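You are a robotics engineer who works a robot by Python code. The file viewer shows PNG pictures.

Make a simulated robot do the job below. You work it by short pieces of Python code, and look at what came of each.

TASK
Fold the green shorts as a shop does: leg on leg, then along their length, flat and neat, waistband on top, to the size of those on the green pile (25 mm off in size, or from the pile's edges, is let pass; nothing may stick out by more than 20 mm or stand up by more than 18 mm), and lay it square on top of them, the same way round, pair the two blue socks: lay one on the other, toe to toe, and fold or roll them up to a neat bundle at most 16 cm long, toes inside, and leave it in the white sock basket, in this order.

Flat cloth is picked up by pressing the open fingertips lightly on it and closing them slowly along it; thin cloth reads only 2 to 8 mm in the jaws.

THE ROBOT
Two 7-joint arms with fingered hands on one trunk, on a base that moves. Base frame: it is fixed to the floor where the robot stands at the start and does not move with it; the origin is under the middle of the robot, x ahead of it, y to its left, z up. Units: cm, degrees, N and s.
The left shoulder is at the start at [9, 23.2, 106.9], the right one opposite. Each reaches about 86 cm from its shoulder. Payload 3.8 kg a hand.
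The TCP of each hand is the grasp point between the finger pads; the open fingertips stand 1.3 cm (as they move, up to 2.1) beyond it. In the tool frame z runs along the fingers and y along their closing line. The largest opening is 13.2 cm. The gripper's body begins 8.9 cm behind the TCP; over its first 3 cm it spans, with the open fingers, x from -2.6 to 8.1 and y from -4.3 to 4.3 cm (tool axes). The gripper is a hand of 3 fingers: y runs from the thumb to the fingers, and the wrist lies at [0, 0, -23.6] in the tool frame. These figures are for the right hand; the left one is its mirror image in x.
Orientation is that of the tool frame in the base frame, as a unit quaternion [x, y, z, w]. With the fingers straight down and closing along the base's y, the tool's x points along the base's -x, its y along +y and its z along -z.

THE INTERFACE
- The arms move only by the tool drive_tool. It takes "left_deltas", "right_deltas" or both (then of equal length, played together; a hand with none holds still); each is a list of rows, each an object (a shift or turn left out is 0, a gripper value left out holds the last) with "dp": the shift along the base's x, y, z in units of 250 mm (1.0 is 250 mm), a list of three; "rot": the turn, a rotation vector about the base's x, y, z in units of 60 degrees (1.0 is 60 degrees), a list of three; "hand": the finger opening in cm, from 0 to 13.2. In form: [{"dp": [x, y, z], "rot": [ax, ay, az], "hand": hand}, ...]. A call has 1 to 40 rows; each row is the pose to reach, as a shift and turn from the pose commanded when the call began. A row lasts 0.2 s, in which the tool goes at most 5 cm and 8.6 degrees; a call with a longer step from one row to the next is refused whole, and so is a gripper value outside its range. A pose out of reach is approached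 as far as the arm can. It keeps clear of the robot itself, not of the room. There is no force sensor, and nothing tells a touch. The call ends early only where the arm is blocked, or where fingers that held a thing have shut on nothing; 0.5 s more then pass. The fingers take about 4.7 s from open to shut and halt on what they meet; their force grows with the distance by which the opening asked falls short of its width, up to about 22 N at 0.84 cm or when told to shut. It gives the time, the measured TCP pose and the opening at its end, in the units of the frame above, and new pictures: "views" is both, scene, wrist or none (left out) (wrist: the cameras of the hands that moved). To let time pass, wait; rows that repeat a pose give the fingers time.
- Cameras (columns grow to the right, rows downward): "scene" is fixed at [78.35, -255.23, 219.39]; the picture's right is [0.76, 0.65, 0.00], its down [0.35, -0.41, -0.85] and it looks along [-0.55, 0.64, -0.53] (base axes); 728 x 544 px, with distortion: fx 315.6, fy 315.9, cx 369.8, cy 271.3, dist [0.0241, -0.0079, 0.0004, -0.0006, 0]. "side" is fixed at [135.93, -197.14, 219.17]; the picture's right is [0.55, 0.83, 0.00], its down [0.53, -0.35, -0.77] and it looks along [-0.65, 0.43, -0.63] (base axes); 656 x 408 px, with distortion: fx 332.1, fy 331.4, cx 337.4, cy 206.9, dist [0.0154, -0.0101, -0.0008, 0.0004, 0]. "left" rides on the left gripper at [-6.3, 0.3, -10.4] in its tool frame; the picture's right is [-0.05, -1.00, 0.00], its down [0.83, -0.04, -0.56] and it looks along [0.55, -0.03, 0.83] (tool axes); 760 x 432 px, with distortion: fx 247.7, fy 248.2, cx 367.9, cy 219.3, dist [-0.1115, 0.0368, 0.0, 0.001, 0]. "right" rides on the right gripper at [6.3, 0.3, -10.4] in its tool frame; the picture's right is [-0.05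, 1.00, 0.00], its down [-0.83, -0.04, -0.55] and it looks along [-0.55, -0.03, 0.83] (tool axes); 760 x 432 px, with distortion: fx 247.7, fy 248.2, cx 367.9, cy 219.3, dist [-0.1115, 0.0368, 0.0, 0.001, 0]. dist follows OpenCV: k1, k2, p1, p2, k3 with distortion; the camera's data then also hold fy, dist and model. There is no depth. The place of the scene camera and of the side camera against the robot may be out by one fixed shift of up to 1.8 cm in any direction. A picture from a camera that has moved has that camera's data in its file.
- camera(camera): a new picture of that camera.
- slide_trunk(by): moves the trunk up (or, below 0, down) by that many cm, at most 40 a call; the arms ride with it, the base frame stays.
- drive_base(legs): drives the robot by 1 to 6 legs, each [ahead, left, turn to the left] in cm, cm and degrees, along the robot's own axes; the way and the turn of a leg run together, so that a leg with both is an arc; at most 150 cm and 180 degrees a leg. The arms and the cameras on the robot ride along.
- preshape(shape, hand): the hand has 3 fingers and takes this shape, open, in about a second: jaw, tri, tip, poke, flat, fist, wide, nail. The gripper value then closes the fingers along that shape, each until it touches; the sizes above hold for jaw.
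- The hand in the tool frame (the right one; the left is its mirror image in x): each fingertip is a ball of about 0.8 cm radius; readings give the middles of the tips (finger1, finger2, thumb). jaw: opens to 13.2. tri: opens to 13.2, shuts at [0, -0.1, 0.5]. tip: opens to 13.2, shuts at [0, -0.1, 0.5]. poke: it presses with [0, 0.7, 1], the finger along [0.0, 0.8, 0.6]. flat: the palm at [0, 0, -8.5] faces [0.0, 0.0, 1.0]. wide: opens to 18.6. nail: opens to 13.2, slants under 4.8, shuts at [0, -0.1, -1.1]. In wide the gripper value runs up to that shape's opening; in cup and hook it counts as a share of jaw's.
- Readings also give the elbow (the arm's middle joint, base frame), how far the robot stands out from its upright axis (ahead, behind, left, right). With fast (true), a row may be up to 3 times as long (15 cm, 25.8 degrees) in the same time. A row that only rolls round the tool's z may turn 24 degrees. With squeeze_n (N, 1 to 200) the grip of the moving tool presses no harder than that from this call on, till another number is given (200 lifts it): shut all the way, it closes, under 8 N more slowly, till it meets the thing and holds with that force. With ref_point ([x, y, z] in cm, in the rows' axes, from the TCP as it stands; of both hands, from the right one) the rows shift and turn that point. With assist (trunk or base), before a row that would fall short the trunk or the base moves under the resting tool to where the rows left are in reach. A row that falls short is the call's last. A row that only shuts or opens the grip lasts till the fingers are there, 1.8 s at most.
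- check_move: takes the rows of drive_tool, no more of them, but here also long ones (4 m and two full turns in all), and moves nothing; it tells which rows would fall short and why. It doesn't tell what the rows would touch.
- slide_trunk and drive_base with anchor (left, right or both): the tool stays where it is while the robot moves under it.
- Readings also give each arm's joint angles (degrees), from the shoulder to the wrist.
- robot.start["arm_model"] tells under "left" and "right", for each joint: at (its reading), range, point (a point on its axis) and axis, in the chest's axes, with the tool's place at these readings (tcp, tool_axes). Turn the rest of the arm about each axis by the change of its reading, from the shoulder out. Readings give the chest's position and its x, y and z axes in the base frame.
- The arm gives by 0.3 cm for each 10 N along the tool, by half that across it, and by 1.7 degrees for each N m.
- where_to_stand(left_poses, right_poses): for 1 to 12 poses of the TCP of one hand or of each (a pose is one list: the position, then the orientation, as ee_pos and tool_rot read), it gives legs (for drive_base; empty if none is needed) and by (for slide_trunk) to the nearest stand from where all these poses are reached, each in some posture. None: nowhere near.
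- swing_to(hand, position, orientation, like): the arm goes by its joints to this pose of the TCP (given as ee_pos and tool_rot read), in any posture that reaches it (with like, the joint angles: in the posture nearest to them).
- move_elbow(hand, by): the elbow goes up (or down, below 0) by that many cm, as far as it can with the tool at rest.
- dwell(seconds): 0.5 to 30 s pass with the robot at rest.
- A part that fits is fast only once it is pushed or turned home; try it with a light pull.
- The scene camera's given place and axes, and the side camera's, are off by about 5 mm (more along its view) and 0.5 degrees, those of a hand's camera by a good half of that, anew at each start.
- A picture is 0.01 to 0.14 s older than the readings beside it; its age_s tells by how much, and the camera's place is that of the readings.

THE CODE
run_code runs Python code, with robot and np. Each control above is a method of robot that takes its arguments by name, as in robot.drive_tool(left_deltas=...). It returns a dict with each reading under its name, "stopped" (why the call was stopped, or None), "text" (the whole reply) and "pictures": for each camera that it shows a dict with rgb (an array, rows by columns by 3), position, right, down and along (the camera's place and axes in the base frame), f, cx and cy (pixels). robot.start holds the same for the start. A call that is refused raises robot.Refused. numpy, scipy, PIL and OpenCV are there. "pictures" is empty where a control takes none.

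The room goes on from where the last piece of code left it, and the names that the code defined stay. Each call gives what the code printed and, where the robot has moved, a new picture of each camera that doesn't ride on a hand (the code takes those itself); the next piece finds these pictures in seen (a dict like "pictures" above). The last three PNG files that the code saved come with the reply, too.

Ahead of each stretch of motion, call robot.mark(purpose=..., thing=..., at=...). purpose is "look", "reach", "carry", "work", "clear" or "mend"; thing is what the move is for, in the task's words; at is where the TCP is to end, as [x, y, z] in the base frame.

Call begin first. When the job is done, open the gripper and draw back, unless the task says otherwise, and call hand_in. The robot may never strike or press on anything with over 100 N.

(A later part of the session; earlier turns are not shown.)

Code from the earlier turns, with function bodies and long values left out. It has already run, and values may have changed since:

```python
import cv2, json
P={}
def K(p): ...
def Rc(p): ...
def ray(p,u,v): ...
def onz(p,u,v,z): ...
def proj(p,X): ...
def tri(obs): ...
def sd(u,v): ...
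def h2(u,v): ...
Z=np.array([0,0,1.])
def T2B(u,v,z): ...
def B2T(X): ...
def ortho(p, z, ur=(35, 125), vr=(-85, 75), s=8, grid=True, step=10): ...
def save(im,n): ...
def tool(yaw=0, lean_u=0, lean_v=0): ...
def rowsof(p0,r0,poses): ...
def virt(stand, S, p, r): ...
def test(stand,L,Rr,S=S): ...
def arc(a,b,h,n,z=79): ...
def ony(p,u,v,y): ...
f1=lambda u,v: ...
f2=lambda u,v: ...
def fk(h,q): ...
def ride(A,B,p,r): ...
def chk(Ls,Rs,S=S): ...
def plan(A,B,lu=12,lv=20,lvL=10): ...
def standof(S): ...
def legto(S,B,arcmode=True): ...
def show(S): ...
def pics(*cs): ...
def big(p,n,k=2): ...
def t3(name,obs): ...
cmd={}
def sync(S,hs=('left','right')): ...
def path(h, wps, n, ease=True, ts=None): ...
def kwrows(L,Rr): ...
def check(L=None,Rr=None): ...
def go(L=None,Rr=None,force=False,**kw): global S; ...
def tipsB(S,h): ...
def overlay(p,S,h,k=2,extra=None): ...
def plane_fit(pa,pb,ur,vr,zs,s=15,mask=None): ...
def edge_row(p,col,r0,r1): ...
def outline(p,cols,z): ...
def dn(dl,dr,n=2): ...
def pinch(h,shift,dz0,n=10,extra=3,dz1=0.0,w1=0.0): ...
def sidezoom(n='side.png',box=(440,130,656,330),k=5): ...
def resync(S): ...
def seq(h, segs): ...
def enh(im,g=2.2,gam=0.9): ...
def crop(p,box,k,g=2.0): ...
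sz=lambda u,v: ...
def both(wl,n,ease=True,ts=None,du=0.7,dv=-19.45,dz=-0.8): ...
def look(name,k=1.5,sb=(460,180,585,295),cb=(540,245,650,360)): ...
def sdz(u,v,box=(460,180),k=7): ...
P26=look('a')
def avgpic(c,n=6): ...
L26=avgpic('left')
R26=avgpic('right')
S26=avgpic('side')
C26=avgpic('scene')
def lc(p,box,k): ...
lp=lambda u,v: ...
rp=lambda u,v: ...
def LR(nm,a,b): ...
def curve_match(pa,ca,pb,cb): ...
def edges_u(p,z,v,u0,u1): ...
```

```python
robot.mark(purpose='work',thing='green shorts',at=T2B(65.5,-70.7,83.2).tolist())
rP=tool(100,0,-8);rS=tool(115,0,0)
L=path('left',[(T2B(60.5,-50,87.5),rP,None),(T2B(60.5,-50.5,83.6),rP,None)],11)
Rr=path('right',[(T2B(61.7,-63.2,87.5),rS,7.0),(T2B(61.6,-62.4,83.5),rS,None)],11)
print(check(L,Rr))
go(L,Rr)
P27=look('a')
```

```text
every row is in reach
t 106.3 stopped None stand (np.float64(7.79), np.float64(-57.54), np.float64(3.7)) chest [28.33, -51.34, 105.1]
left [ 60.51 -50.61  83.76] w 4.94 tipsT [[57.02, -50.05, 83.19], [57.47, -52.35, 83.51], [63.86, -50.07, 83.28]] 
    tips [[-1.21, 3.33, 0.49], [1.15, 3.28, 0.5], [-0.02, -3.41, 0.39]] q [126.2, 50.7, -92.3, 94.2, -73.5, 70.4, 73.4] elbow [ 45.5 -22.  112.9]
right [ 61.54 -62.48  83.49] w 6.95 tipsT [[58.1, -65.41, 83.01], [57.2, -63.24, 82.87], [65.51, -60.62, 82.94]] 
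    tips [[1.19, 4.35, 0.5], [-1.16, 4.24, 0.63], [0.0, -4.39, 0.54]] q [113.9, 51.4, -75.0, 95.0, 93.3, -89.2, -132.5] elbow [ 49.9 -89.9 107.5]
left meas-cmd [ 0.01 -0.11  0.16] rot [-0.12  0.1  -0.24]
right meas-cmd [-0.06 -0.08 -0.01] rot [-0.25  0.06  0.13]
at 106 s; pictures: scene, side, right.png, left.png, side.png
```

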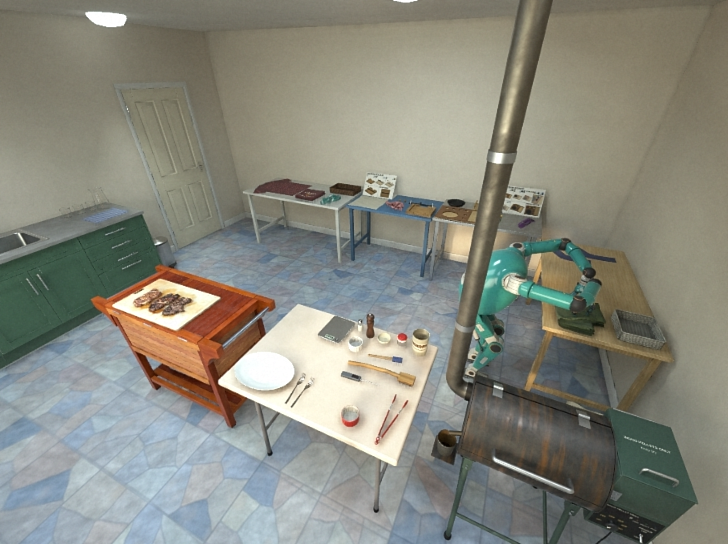

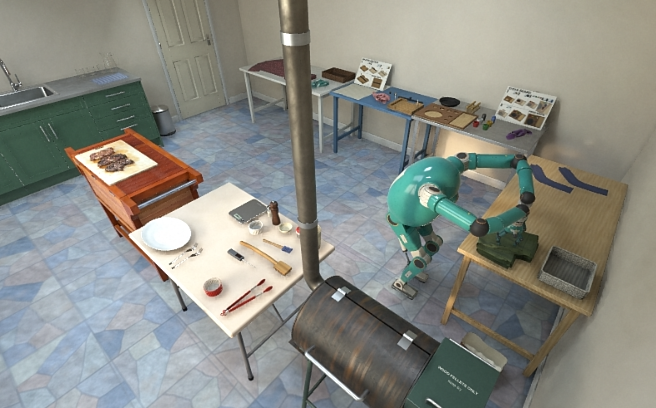

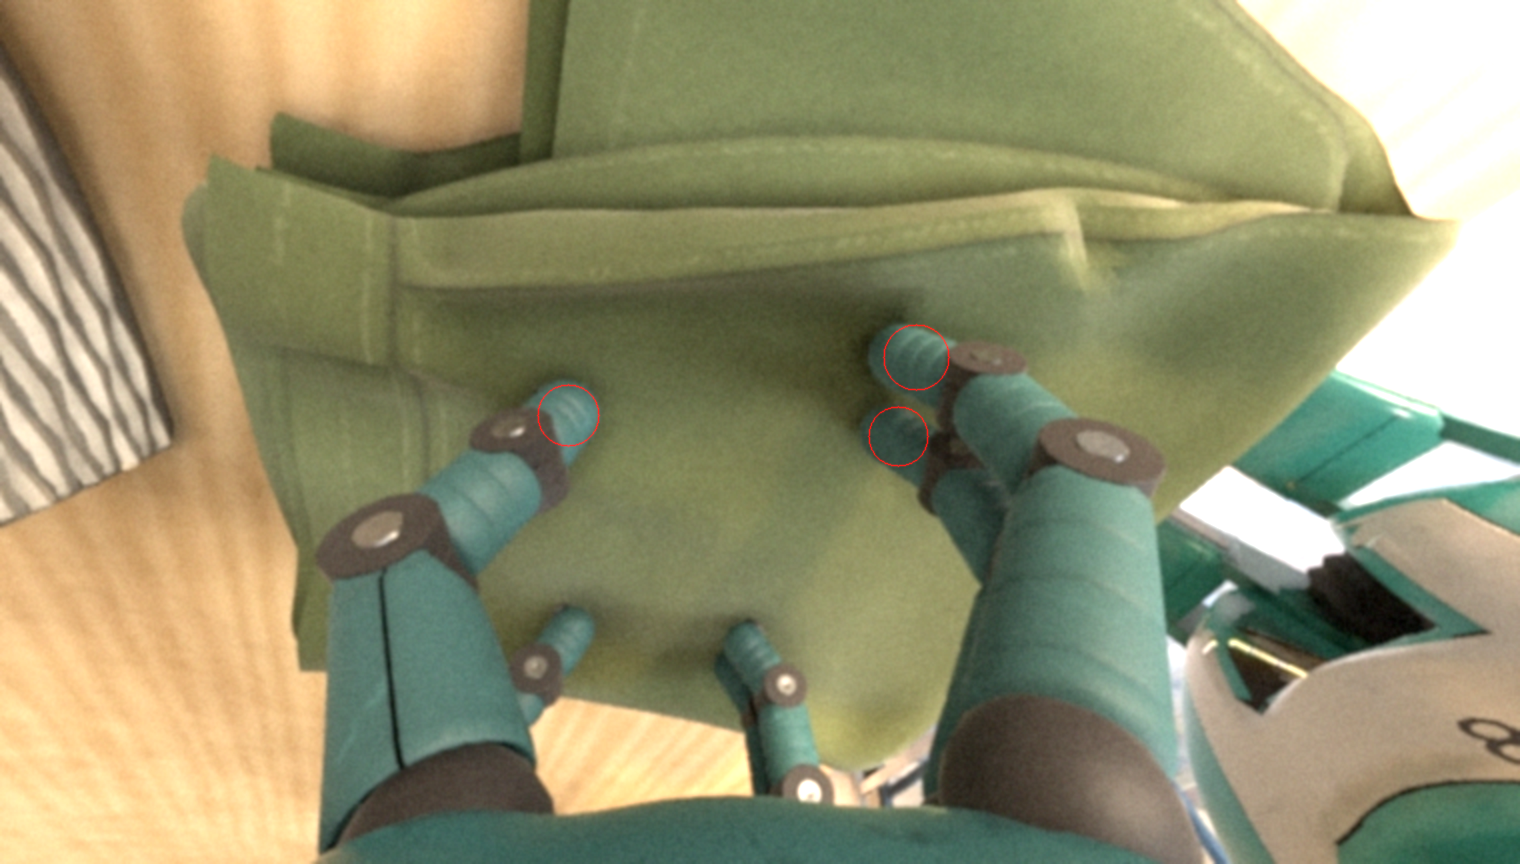

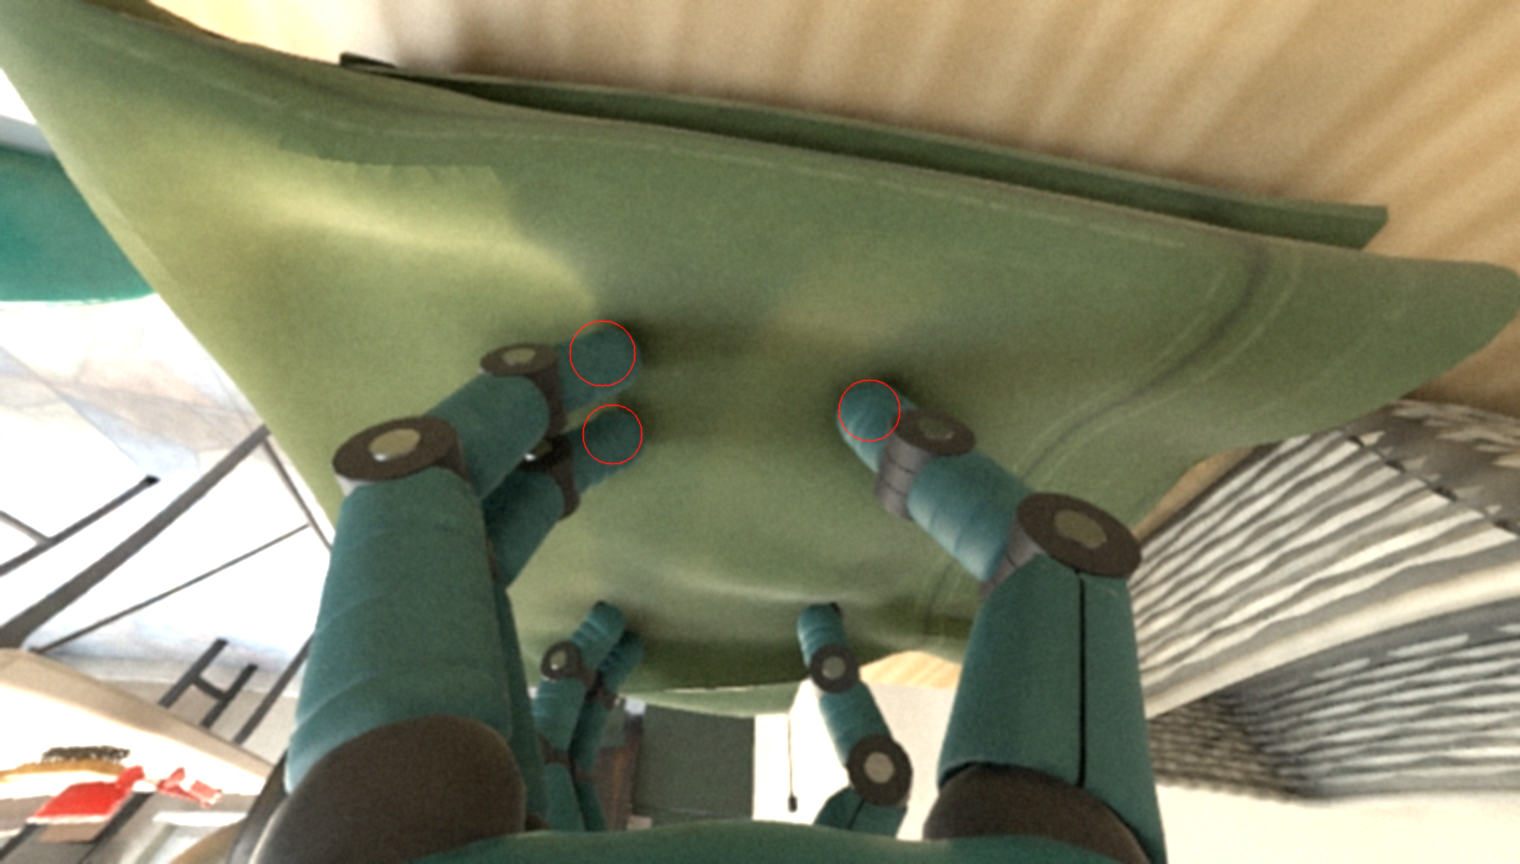

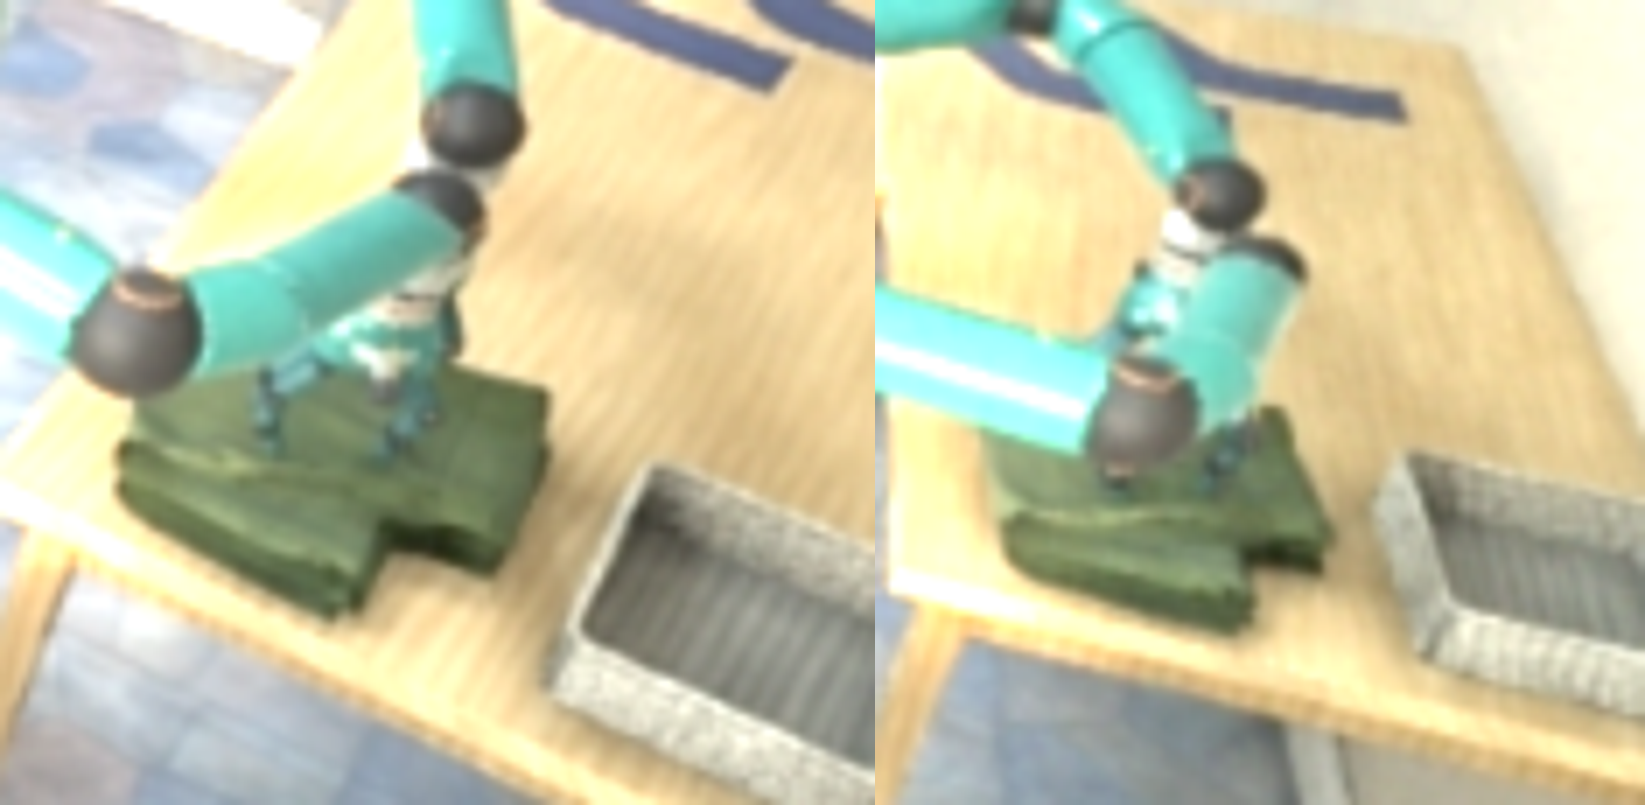

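```python
d=np.array([0.42,-0.91]);a=np.array([61.6,-62.4])
pt=lambda s,z:T2B(*(a+d*s),z)
L=seq('left',[([(cmd['left'][0]-Z*0.15,cmd['left'][1],None)],2,False),([(cmd['left'][0]-Z*0.15,cmd['left'][1],None)],14,False)])
Rr=seq('right',[([(pt(0.7,83.15),rS,None)],2,False),([(pt(5,83.1),rS,None),(pt(8.3,82.8),rS,None)],9,False),([(pt(9.3,85),rS,None),(pt(6,90),rS,None)],5,False)])
go(L,Rr)
P28=look('a')
```

```text
t 110.0 stopped None stand (np.float64(7.79), np.float64(-57.54), np.float64(3.7)) chest [28.34, -51.36, 105.14]
left [ 60.61 -50.69  83.79] w 4.98 tipsT [[57.12, -50.15, 83.2], [57.58, -52.45, 83.52], [63.97, -50.14, 83.33]] 
    tips [[-1.21, 3.33, 0.49], [1.15, 3.28, 0.5], [-0.02, -3.41, 0.39]] q [126.2, 50.7, -92.4, 94.2, -73.8, 70.2, 73.8] elbow [ 45.5 -22.2 112.9]
right [ 64.07 -68.04  90.02] w 7.03 tipsT [[60.63, -70.96, 89.54], [59.72, -68.81, 89.52], [68.06, -66.21, 89.62]] 
    tips [[1.19, 4.35, 0.5], [-1.14, 4.27, 0.51], [0.03, -4.39, 0.38]] q [118.4, 58.9, -73.0, 91.7, 98.8, -94.6, -141.5] elbow [ 48.2 -93.1 110.9]
left meas-cmd [ 0.11 -0.19  0.34] rot [-0.22 -0.28  0.04]
right meas-cmd [-0.05 -0.18  0.02] rot [-0.41  0.05  0.03]
at 110 s; pictures: scene, side, right.png, left.png, side.png
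```

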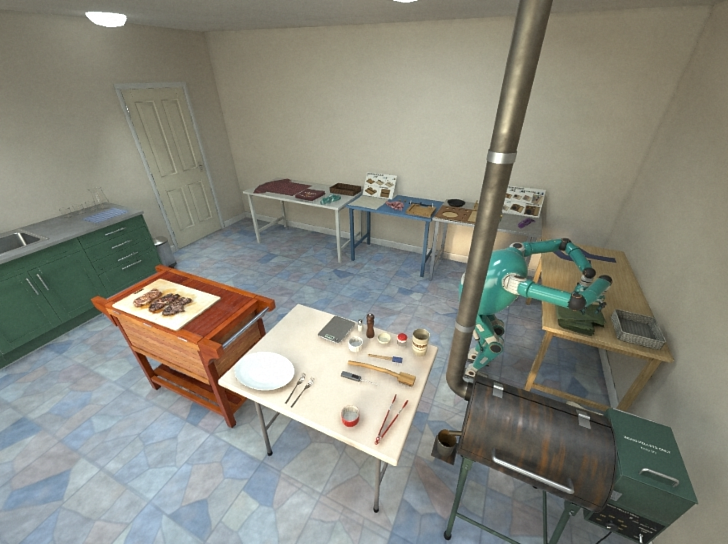

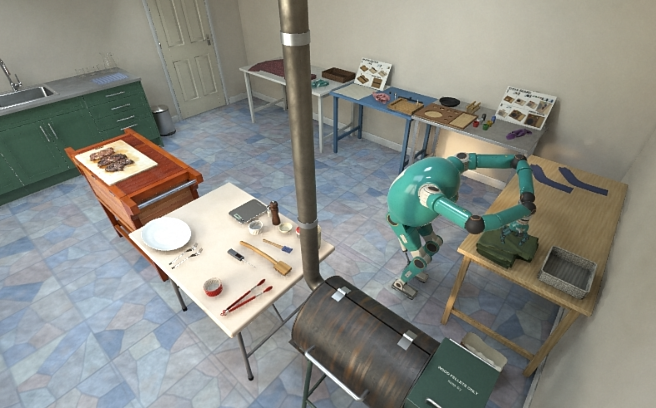

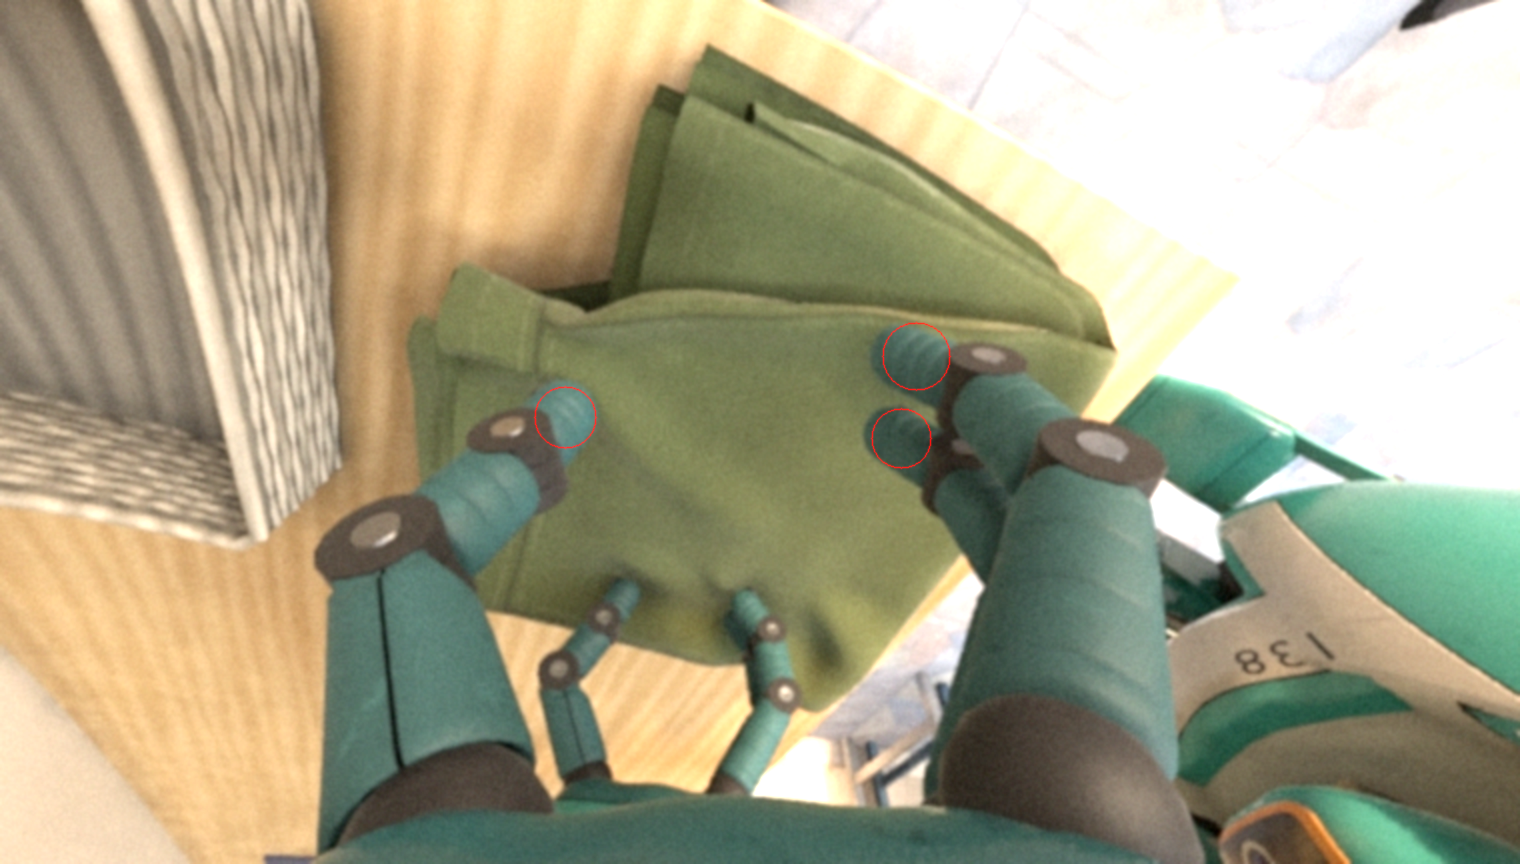

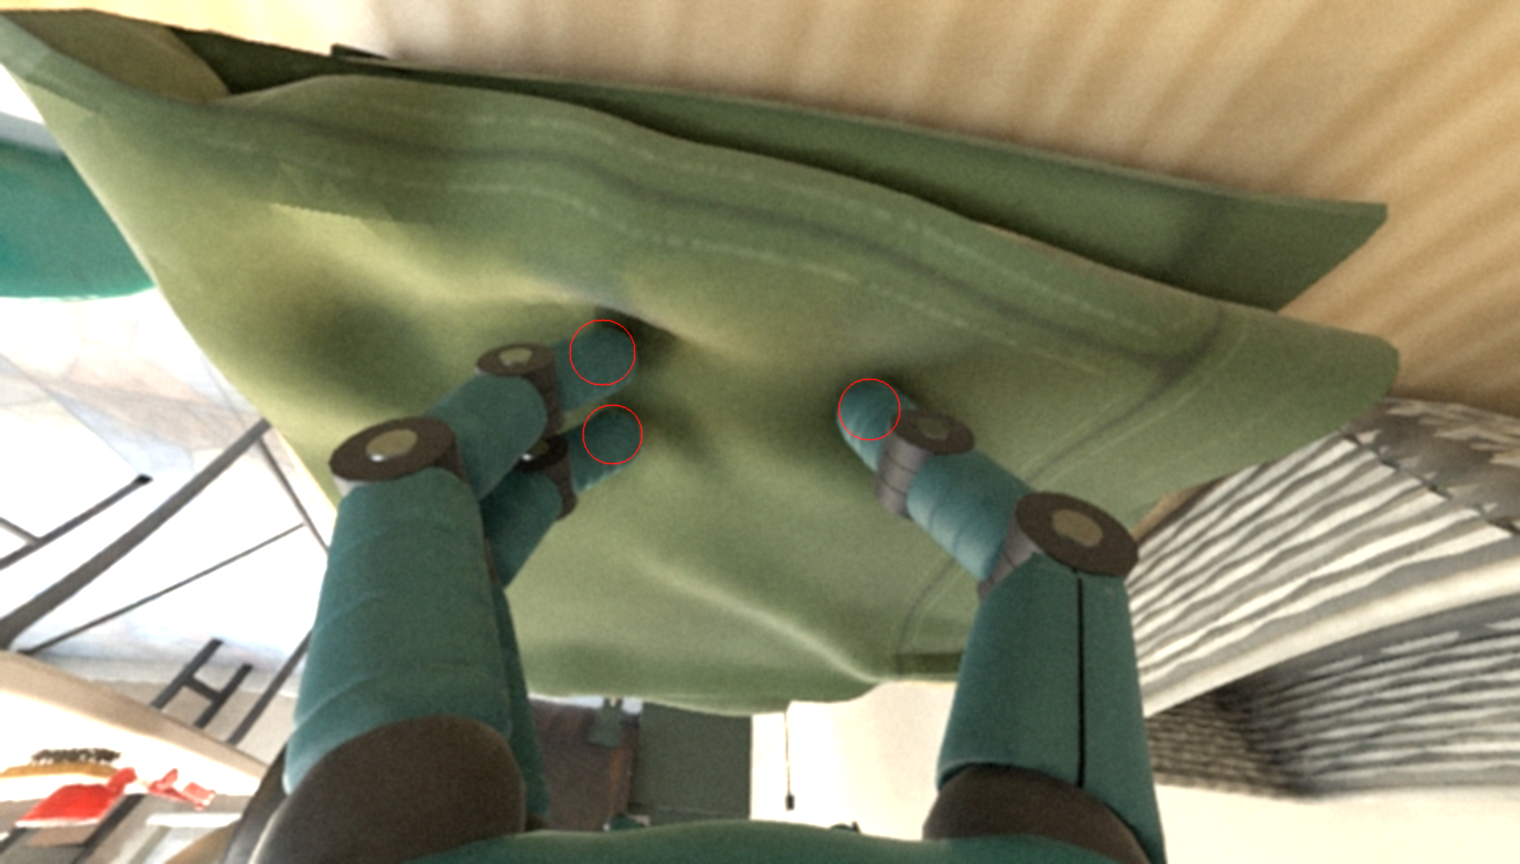

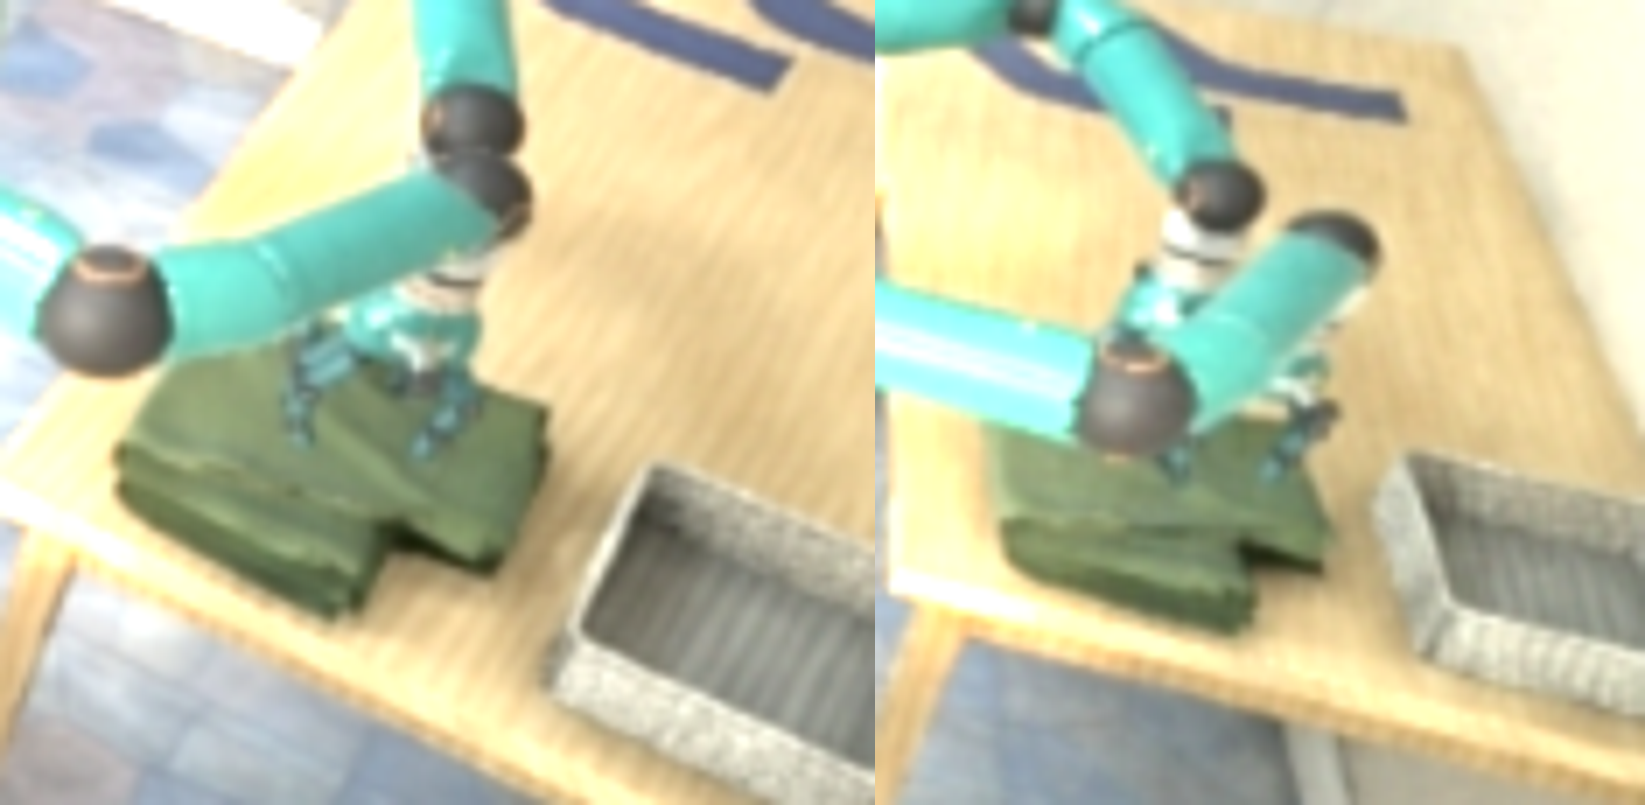

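```python
save(np.hstack([enh(ortho(P27['left'],82.8,(42,82),(-82,-38),18,step=5),1.5),enh(ortho(P28['left'],82.8,(42,82),(-82,-38),18,step=5),1.5)]),'o1.png')
save(np.hstack([enh(ortho(R26,82,(42,82),(-82,-38),18,step=5),1.5),enh(ortho(P28['right'],82,(42,82),(-82,-38),18,step=5),1.5)]),'o2.png')
save(np.hstack([enh(ortho(S26,82,(42,82),(-82,-38),18,step=5),2),enh(ortho(avgpic('side'),82,(42,82),(-82,-38),18,step=5),2)]),'o3.png')
```

```text
at 110 s; pictures: o1.png, o2.png, o3.png
```

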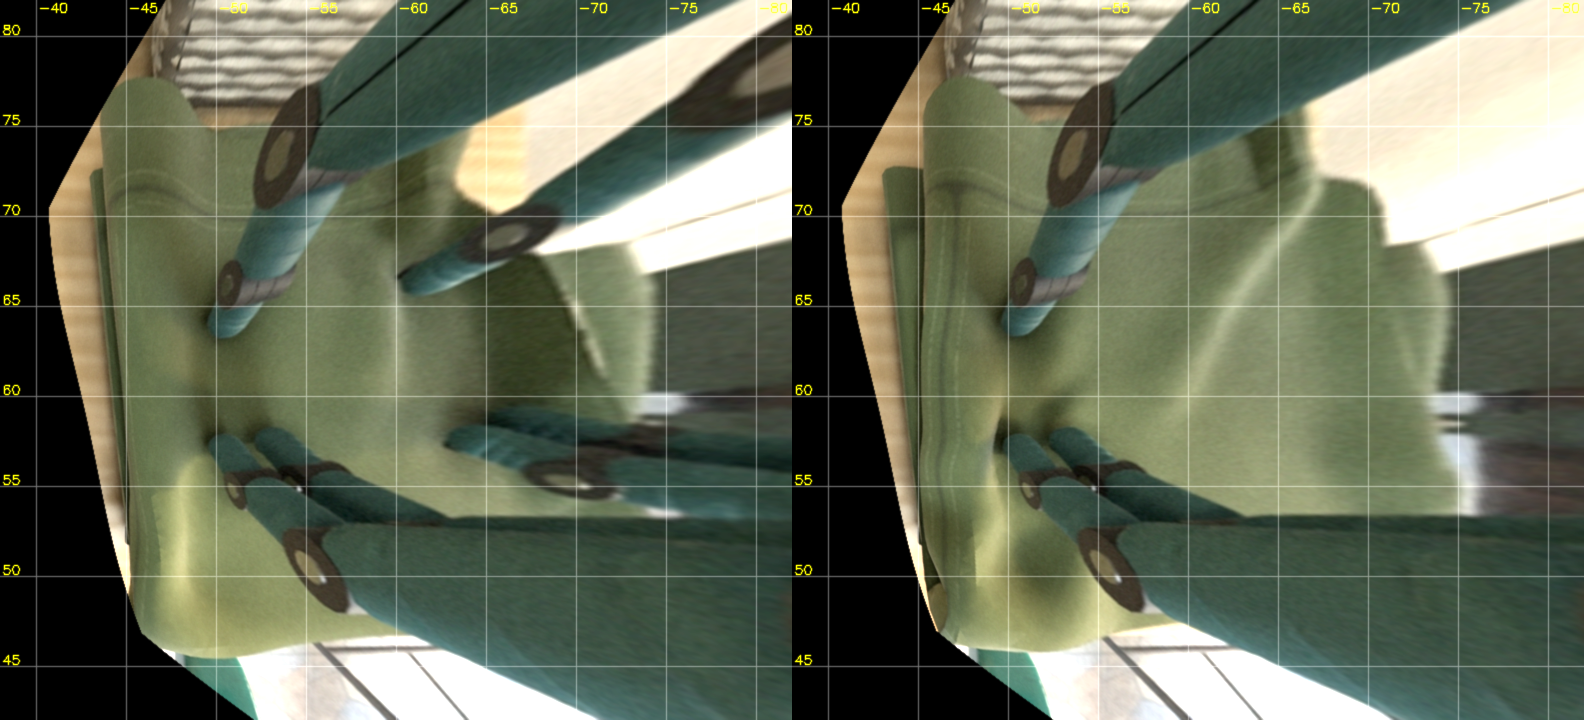

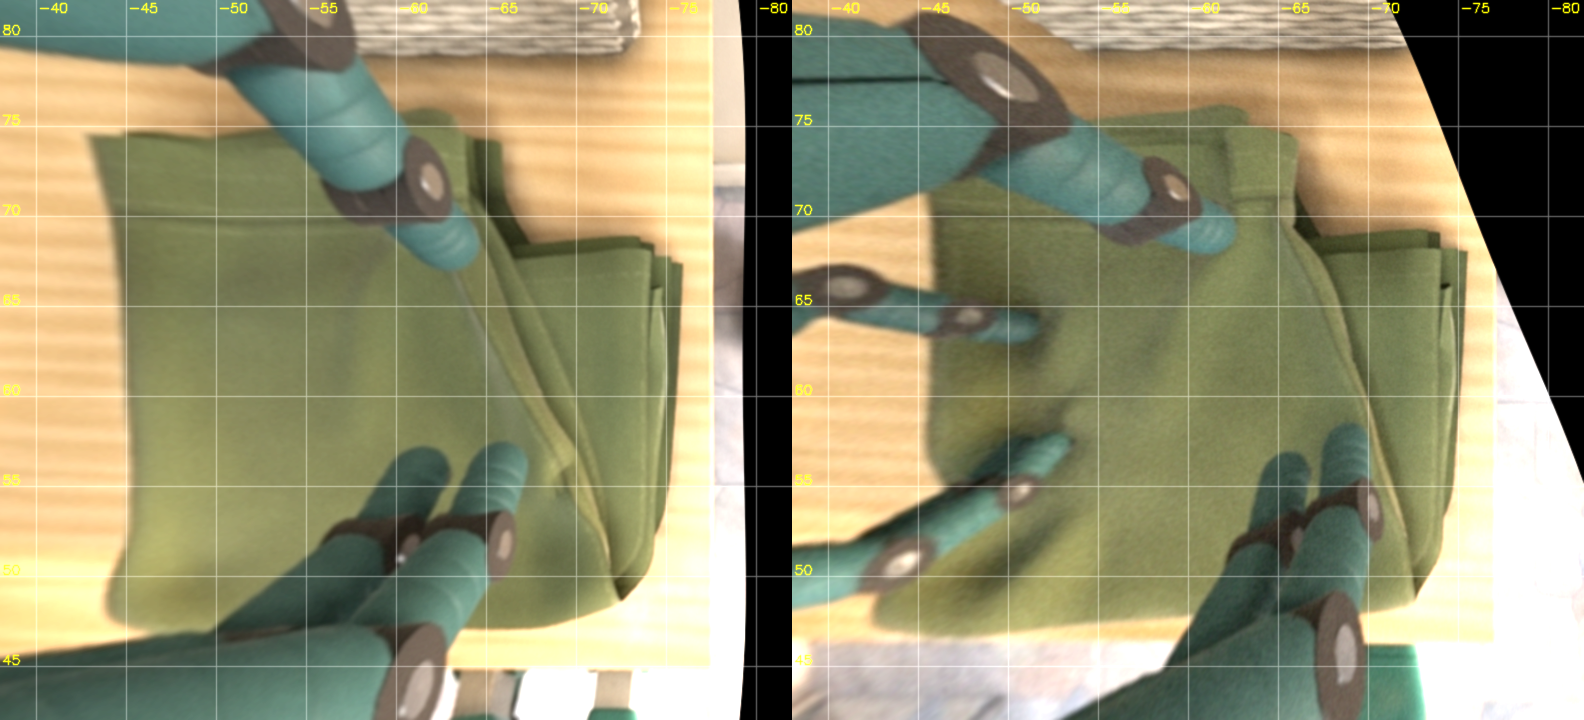

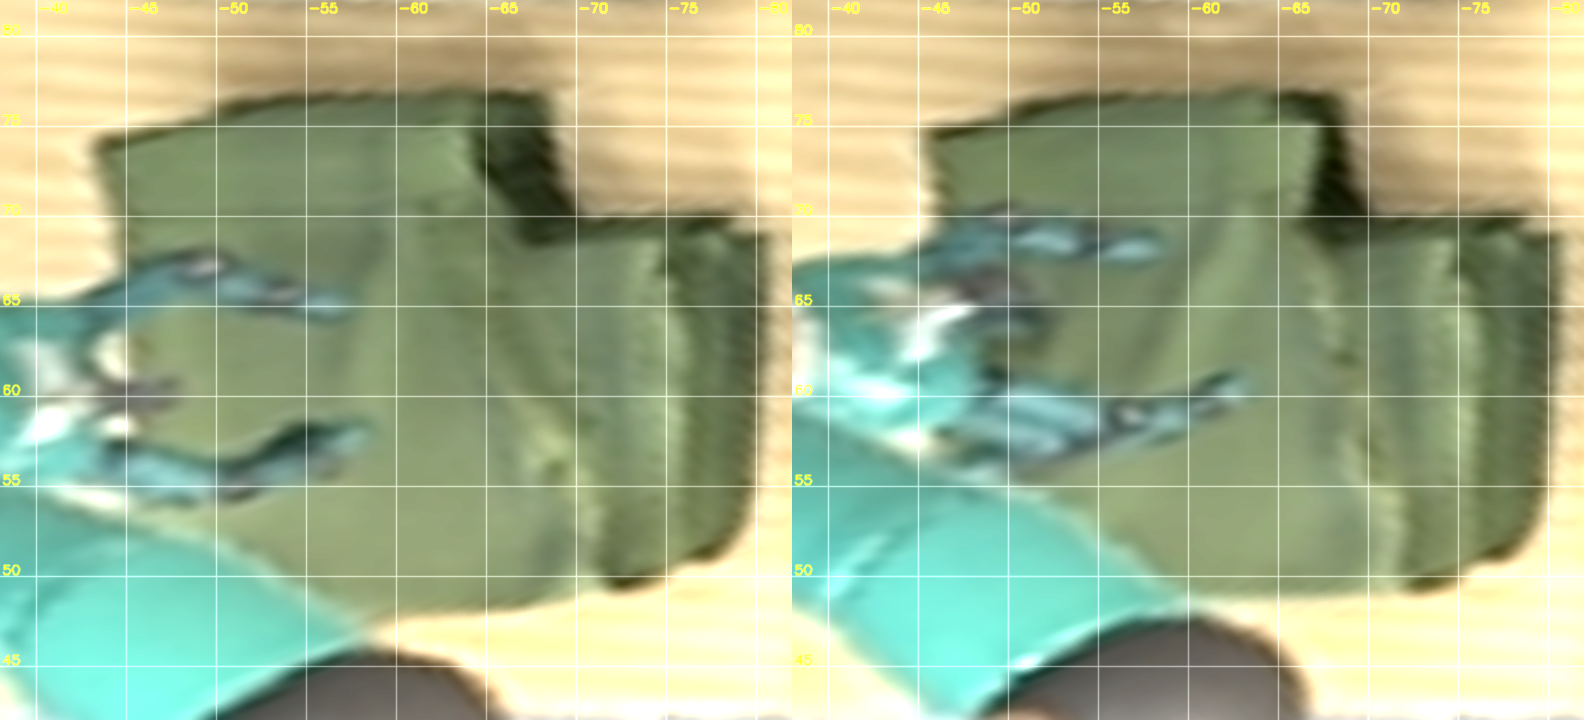

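```python
robot.mark(purpose='mend',thing='green shorts',at=T2B(60.5,-48.8,83.6).tolist())
L=seq('left',[([(T2B(60.6,-48.8,83.55),rP,None)],6,True),([(T2B(60.5,-48.6,86),rP,None),(T2B(60,-47,94),tool(93),None)],8,True)])
go(L,None)
L29=avgpic('left');R29=avgpic('right');S29=avgpic('side');C29=avgpic('scene')
save(lc(L29,(210,90,560,340),4),'left.png');save(lc(R29,(180,10,580,370),3),'right.png')
save(np.hstack([enh(ortho(L29,82.8,(42,82),(-80,-38),13,step=5),1.5),enh(ortho(R29,82,(42,82),(-80,-38),13,step=5),1.5),enh(ortho(S29,82,(42,82),(-80,-38),13,step=5),2)]),'o1.png')
```

```text
t 113.3 stopped None stand (np.float64(7.79), np.float64(-57.54), np.float64(3.7)) chest [28.36, -51.34, 105.14]
left [ 60.01 -47.12  94.03] w 5.05 tipsT [[56.62, -46.08, 93.55], [56.64, -48.47, 93.56], [63.47, -46.96, 93.7]] 
    tips [[-1.21, 3.33, 0.49], [1.18, 3.43, 0.47], [0.02, -3.47, 0.33]] q [135.8, 53.3, -89.0, 91.8, -68.6, 87.3, 65.3] elbow [ 43.8 -22.  118. ]
right [ 64.12 -67.97  90.  ] w 7.03 tipsT [[60.68, -70.89, 89.52], [59.77, -68.74, 89.5], [68.11, -66.14, 89.61]] 
    tips [[1.19, 4.35, 0.5], [-1.14, 4.27, 0.51], [0.03, -4.39, 0.38]] q [118.4, 58.8, -73.0, 91.5, 98.8, -94.6, -141.6] elbow [ 48.2 -93.1 110.9]
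left meas-cmd [ 0.01 -0.12  0.03] rot [ 0.09  0.07 -0.08]
at 113 s; pictures: scene, side, left.png, right.png, o1.png
```

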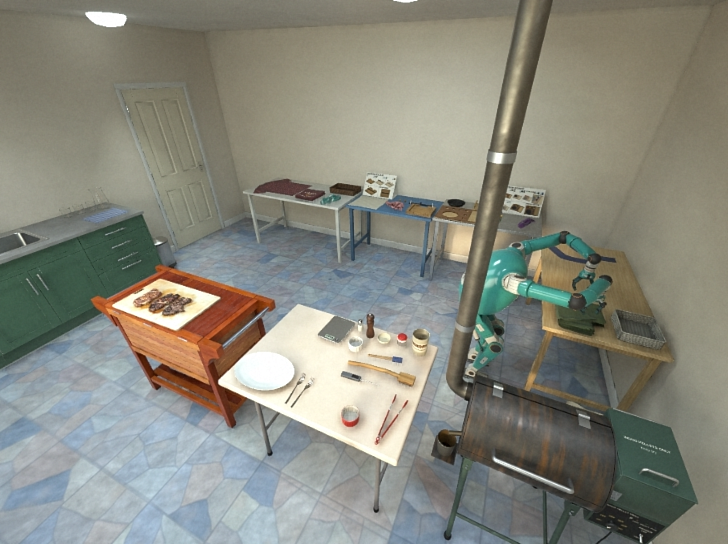

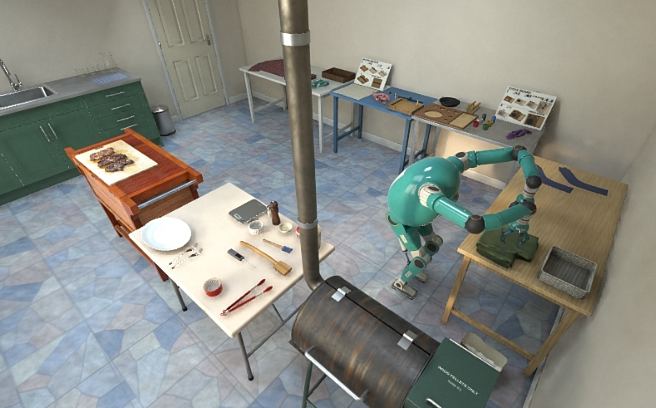

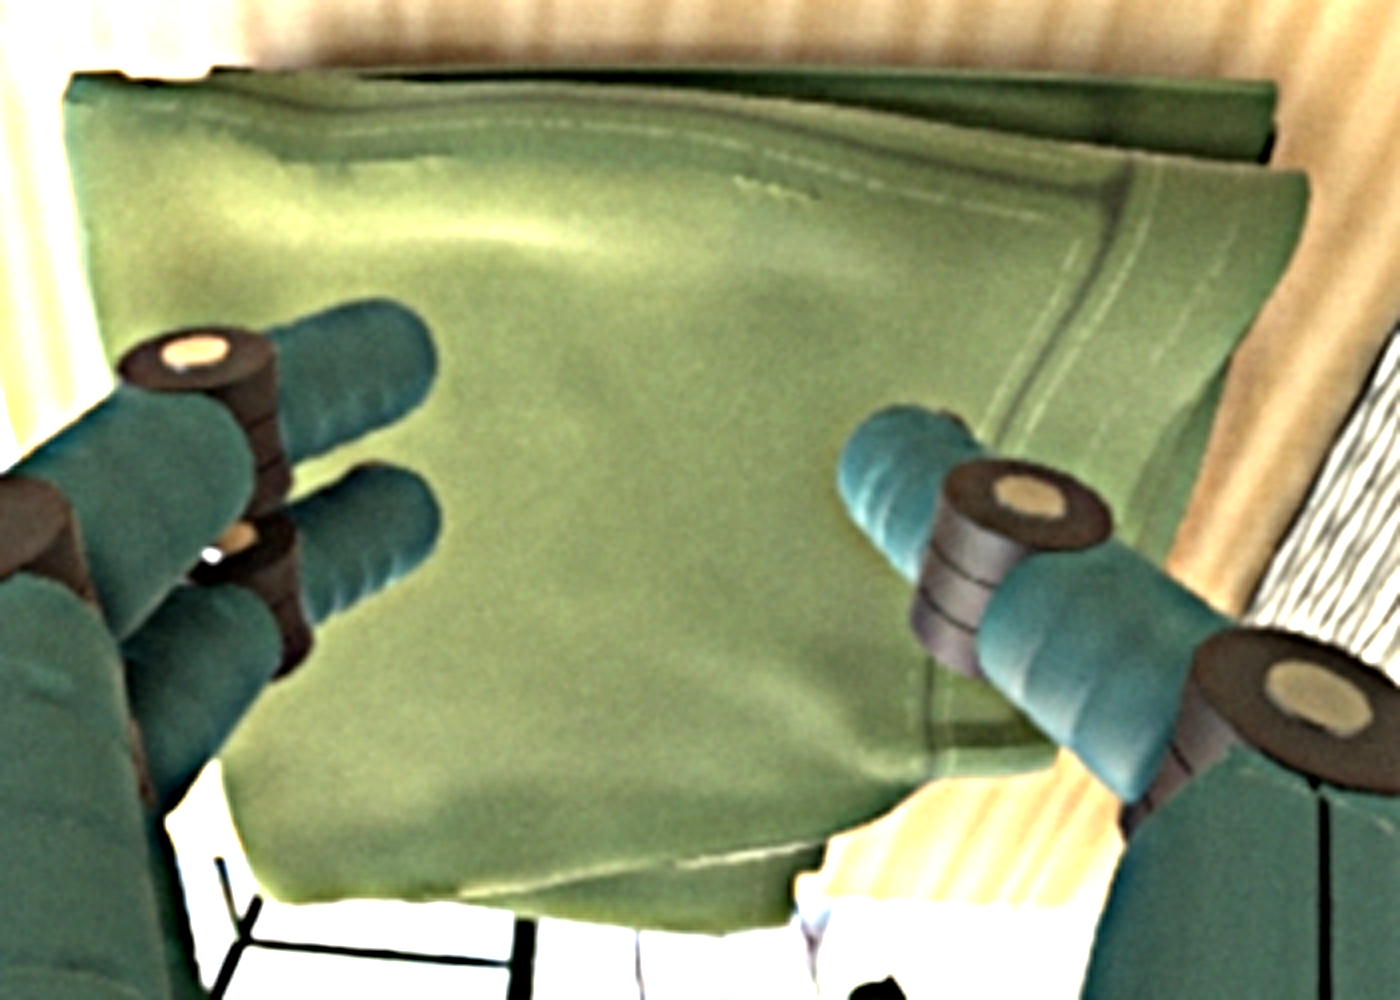

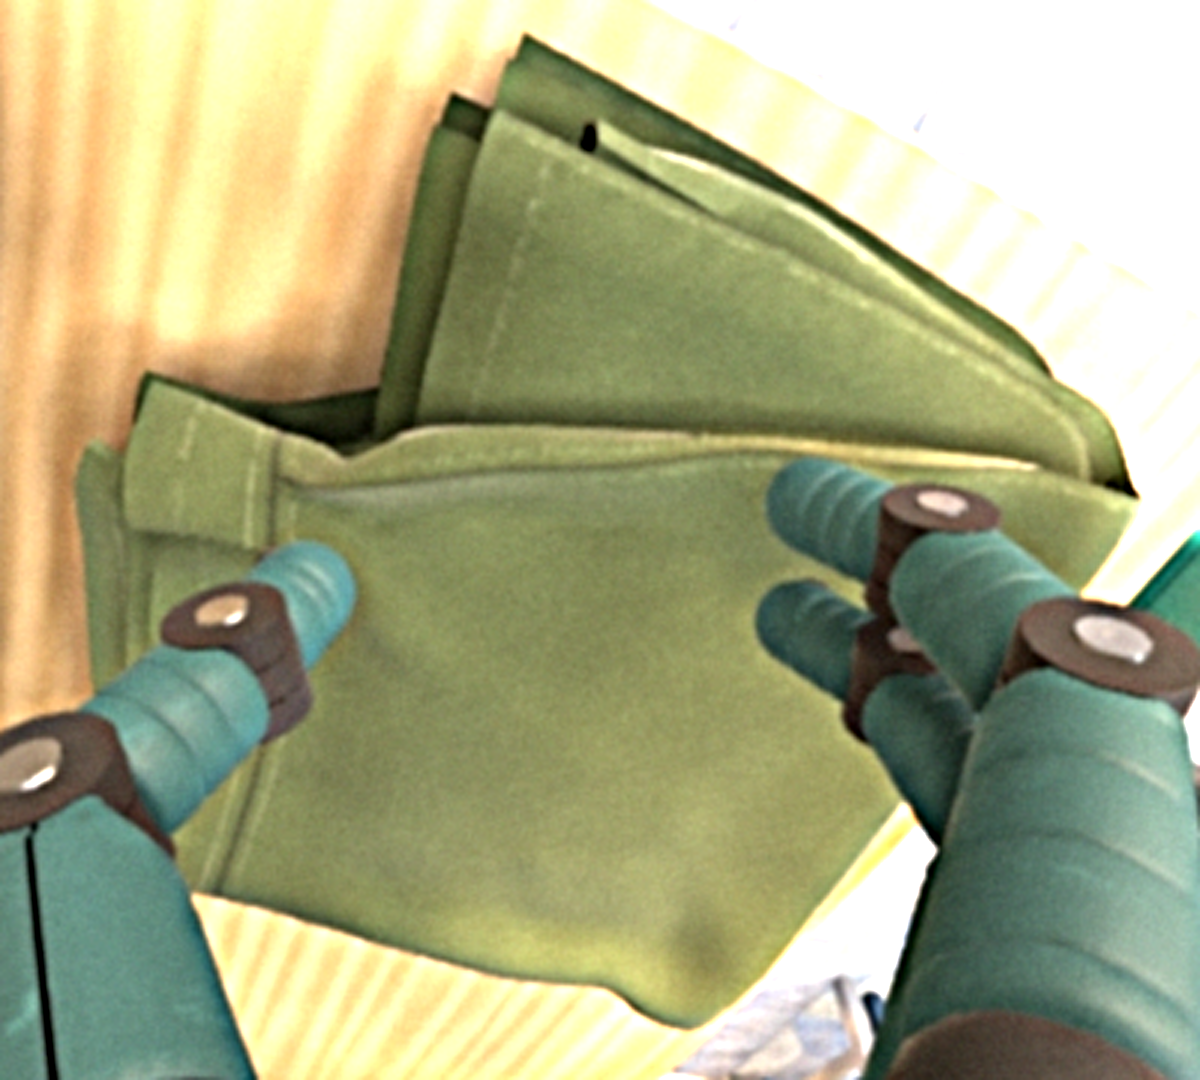

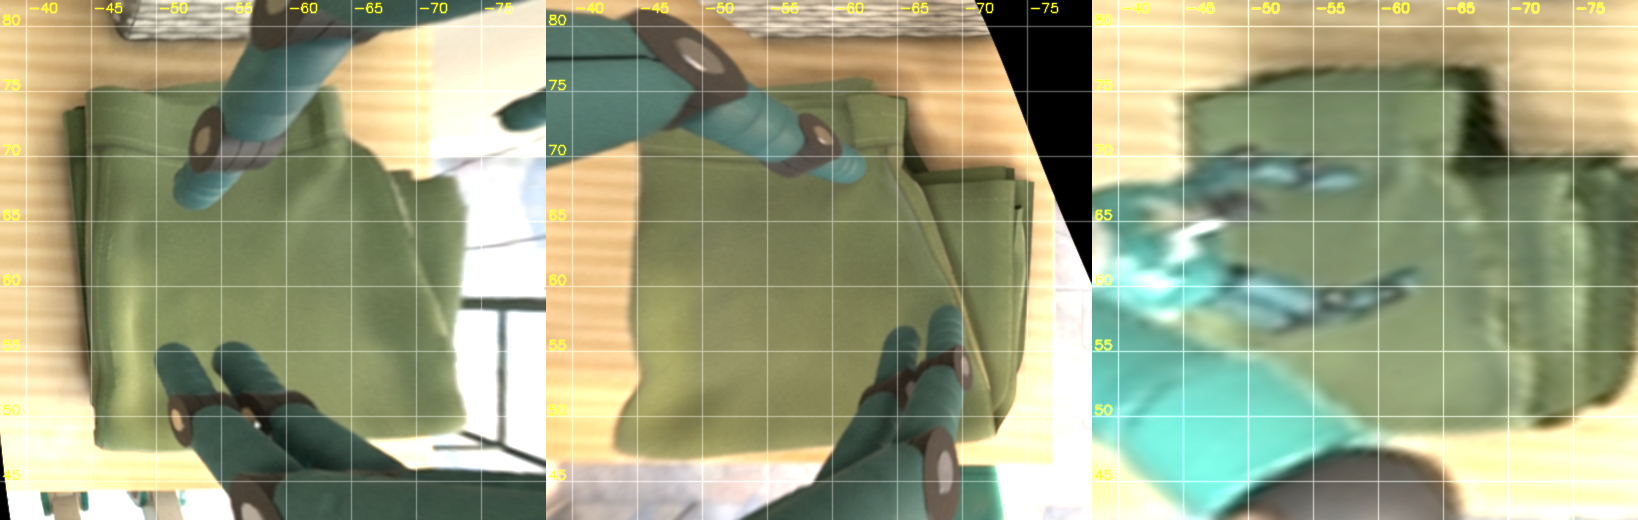

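```python
rp3=lambda u,v:(180+(u+.5)/3-.5,10+(v+.5)/3-.5)
def LR2(nm,a,b):
    X,r=tri([(L29,*lp(*a)),(R29,*rp3(*b))]);print(nm,B2T(X).round(1),r)
print('lip');curve_match(L29,[lp(*a) for a in [(470,892),(560,878),(690,862),(760,853),(830,835),(900,800)]],R29,[rp3(*b) for b in [(1135,498),(1000,470),(750,452),(600,470),(450,482),(310,495)]])
LR2('waist hump seam',(932,750),(268,547));LR2('waist hump end',(1030,745),(127,525))
LR2('fold right',(292,901),(1135,505));LR2('hem corner',(797,915),(497,113))
print('centre hump');curve_match(R29,[rp3(*b) for b in [(690,1027),(650,1012),(610,988),(520,980),(400,948),(300,915),(215,893)]],L29,[lp(*a) for a in [(70,170),(200,190),(300,205),(500,205),(700,200),(900,240),(1100,250),(1300,250)]])
# flat level from the waistband seam (left camera now and from the low pin pose)
X,r=tri([(L29,*lp(1003,430)),(P27['left'],*h2(1040,465))]);print(B2T(X).round(1),r)
save(np.hstack([lc(S29,(470,215,550,275),10),lc(C29,(548,290,615,350),10)]),'side.png')
```

```text
lip
    [ 56.8 -70.9  83.6] [0.03, 0.03]
    [ 59.8 -69.8  83.5] [0.02, 0.02]
    [ 64.  -67.8  84.1] [0.02, 0.02]
    [ 66.2 -66.8  84.3] [0.02, 0.02]
    [ 68.2 -65.8  84.3] [0.01, 0.01]
    [ 69.9 -64.6  83.6] [0.41, 0.41]
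waist hump seam [ 70.6 -62.6  83.2] [0.29, 0.29]
waist hump end [ 74.  -62.1  83.4] [0.01, 0.01]
fold right [ 50.3 -72.5  83.6] [0.1, 0.1]
hem corner [ 68.6 -73.9  81.7] [0.53, 0.53]
centre hump
    [ 49.9 -47.1  84.2] [0.01, 0.01]
    [ 51.9 -47.3  84. ] [0.01, 0.01]
    [ 53.8 -47.5  83.4] [0.02, 0.02]
    [ 57.6 -47.1  83.6] [0.02, 0.02]
    [ 62.6 -46.8  83.3] [0.03, 0.03]
    [ 66.7 -47.1  83.1] [0.01, 0.01]
    [ 70.  -46.9  83. ] [0.01, 0.01]
[ 70.  -51.4  82.8] [0.3, 0.3]
at 113 s; pictures: side.png
```

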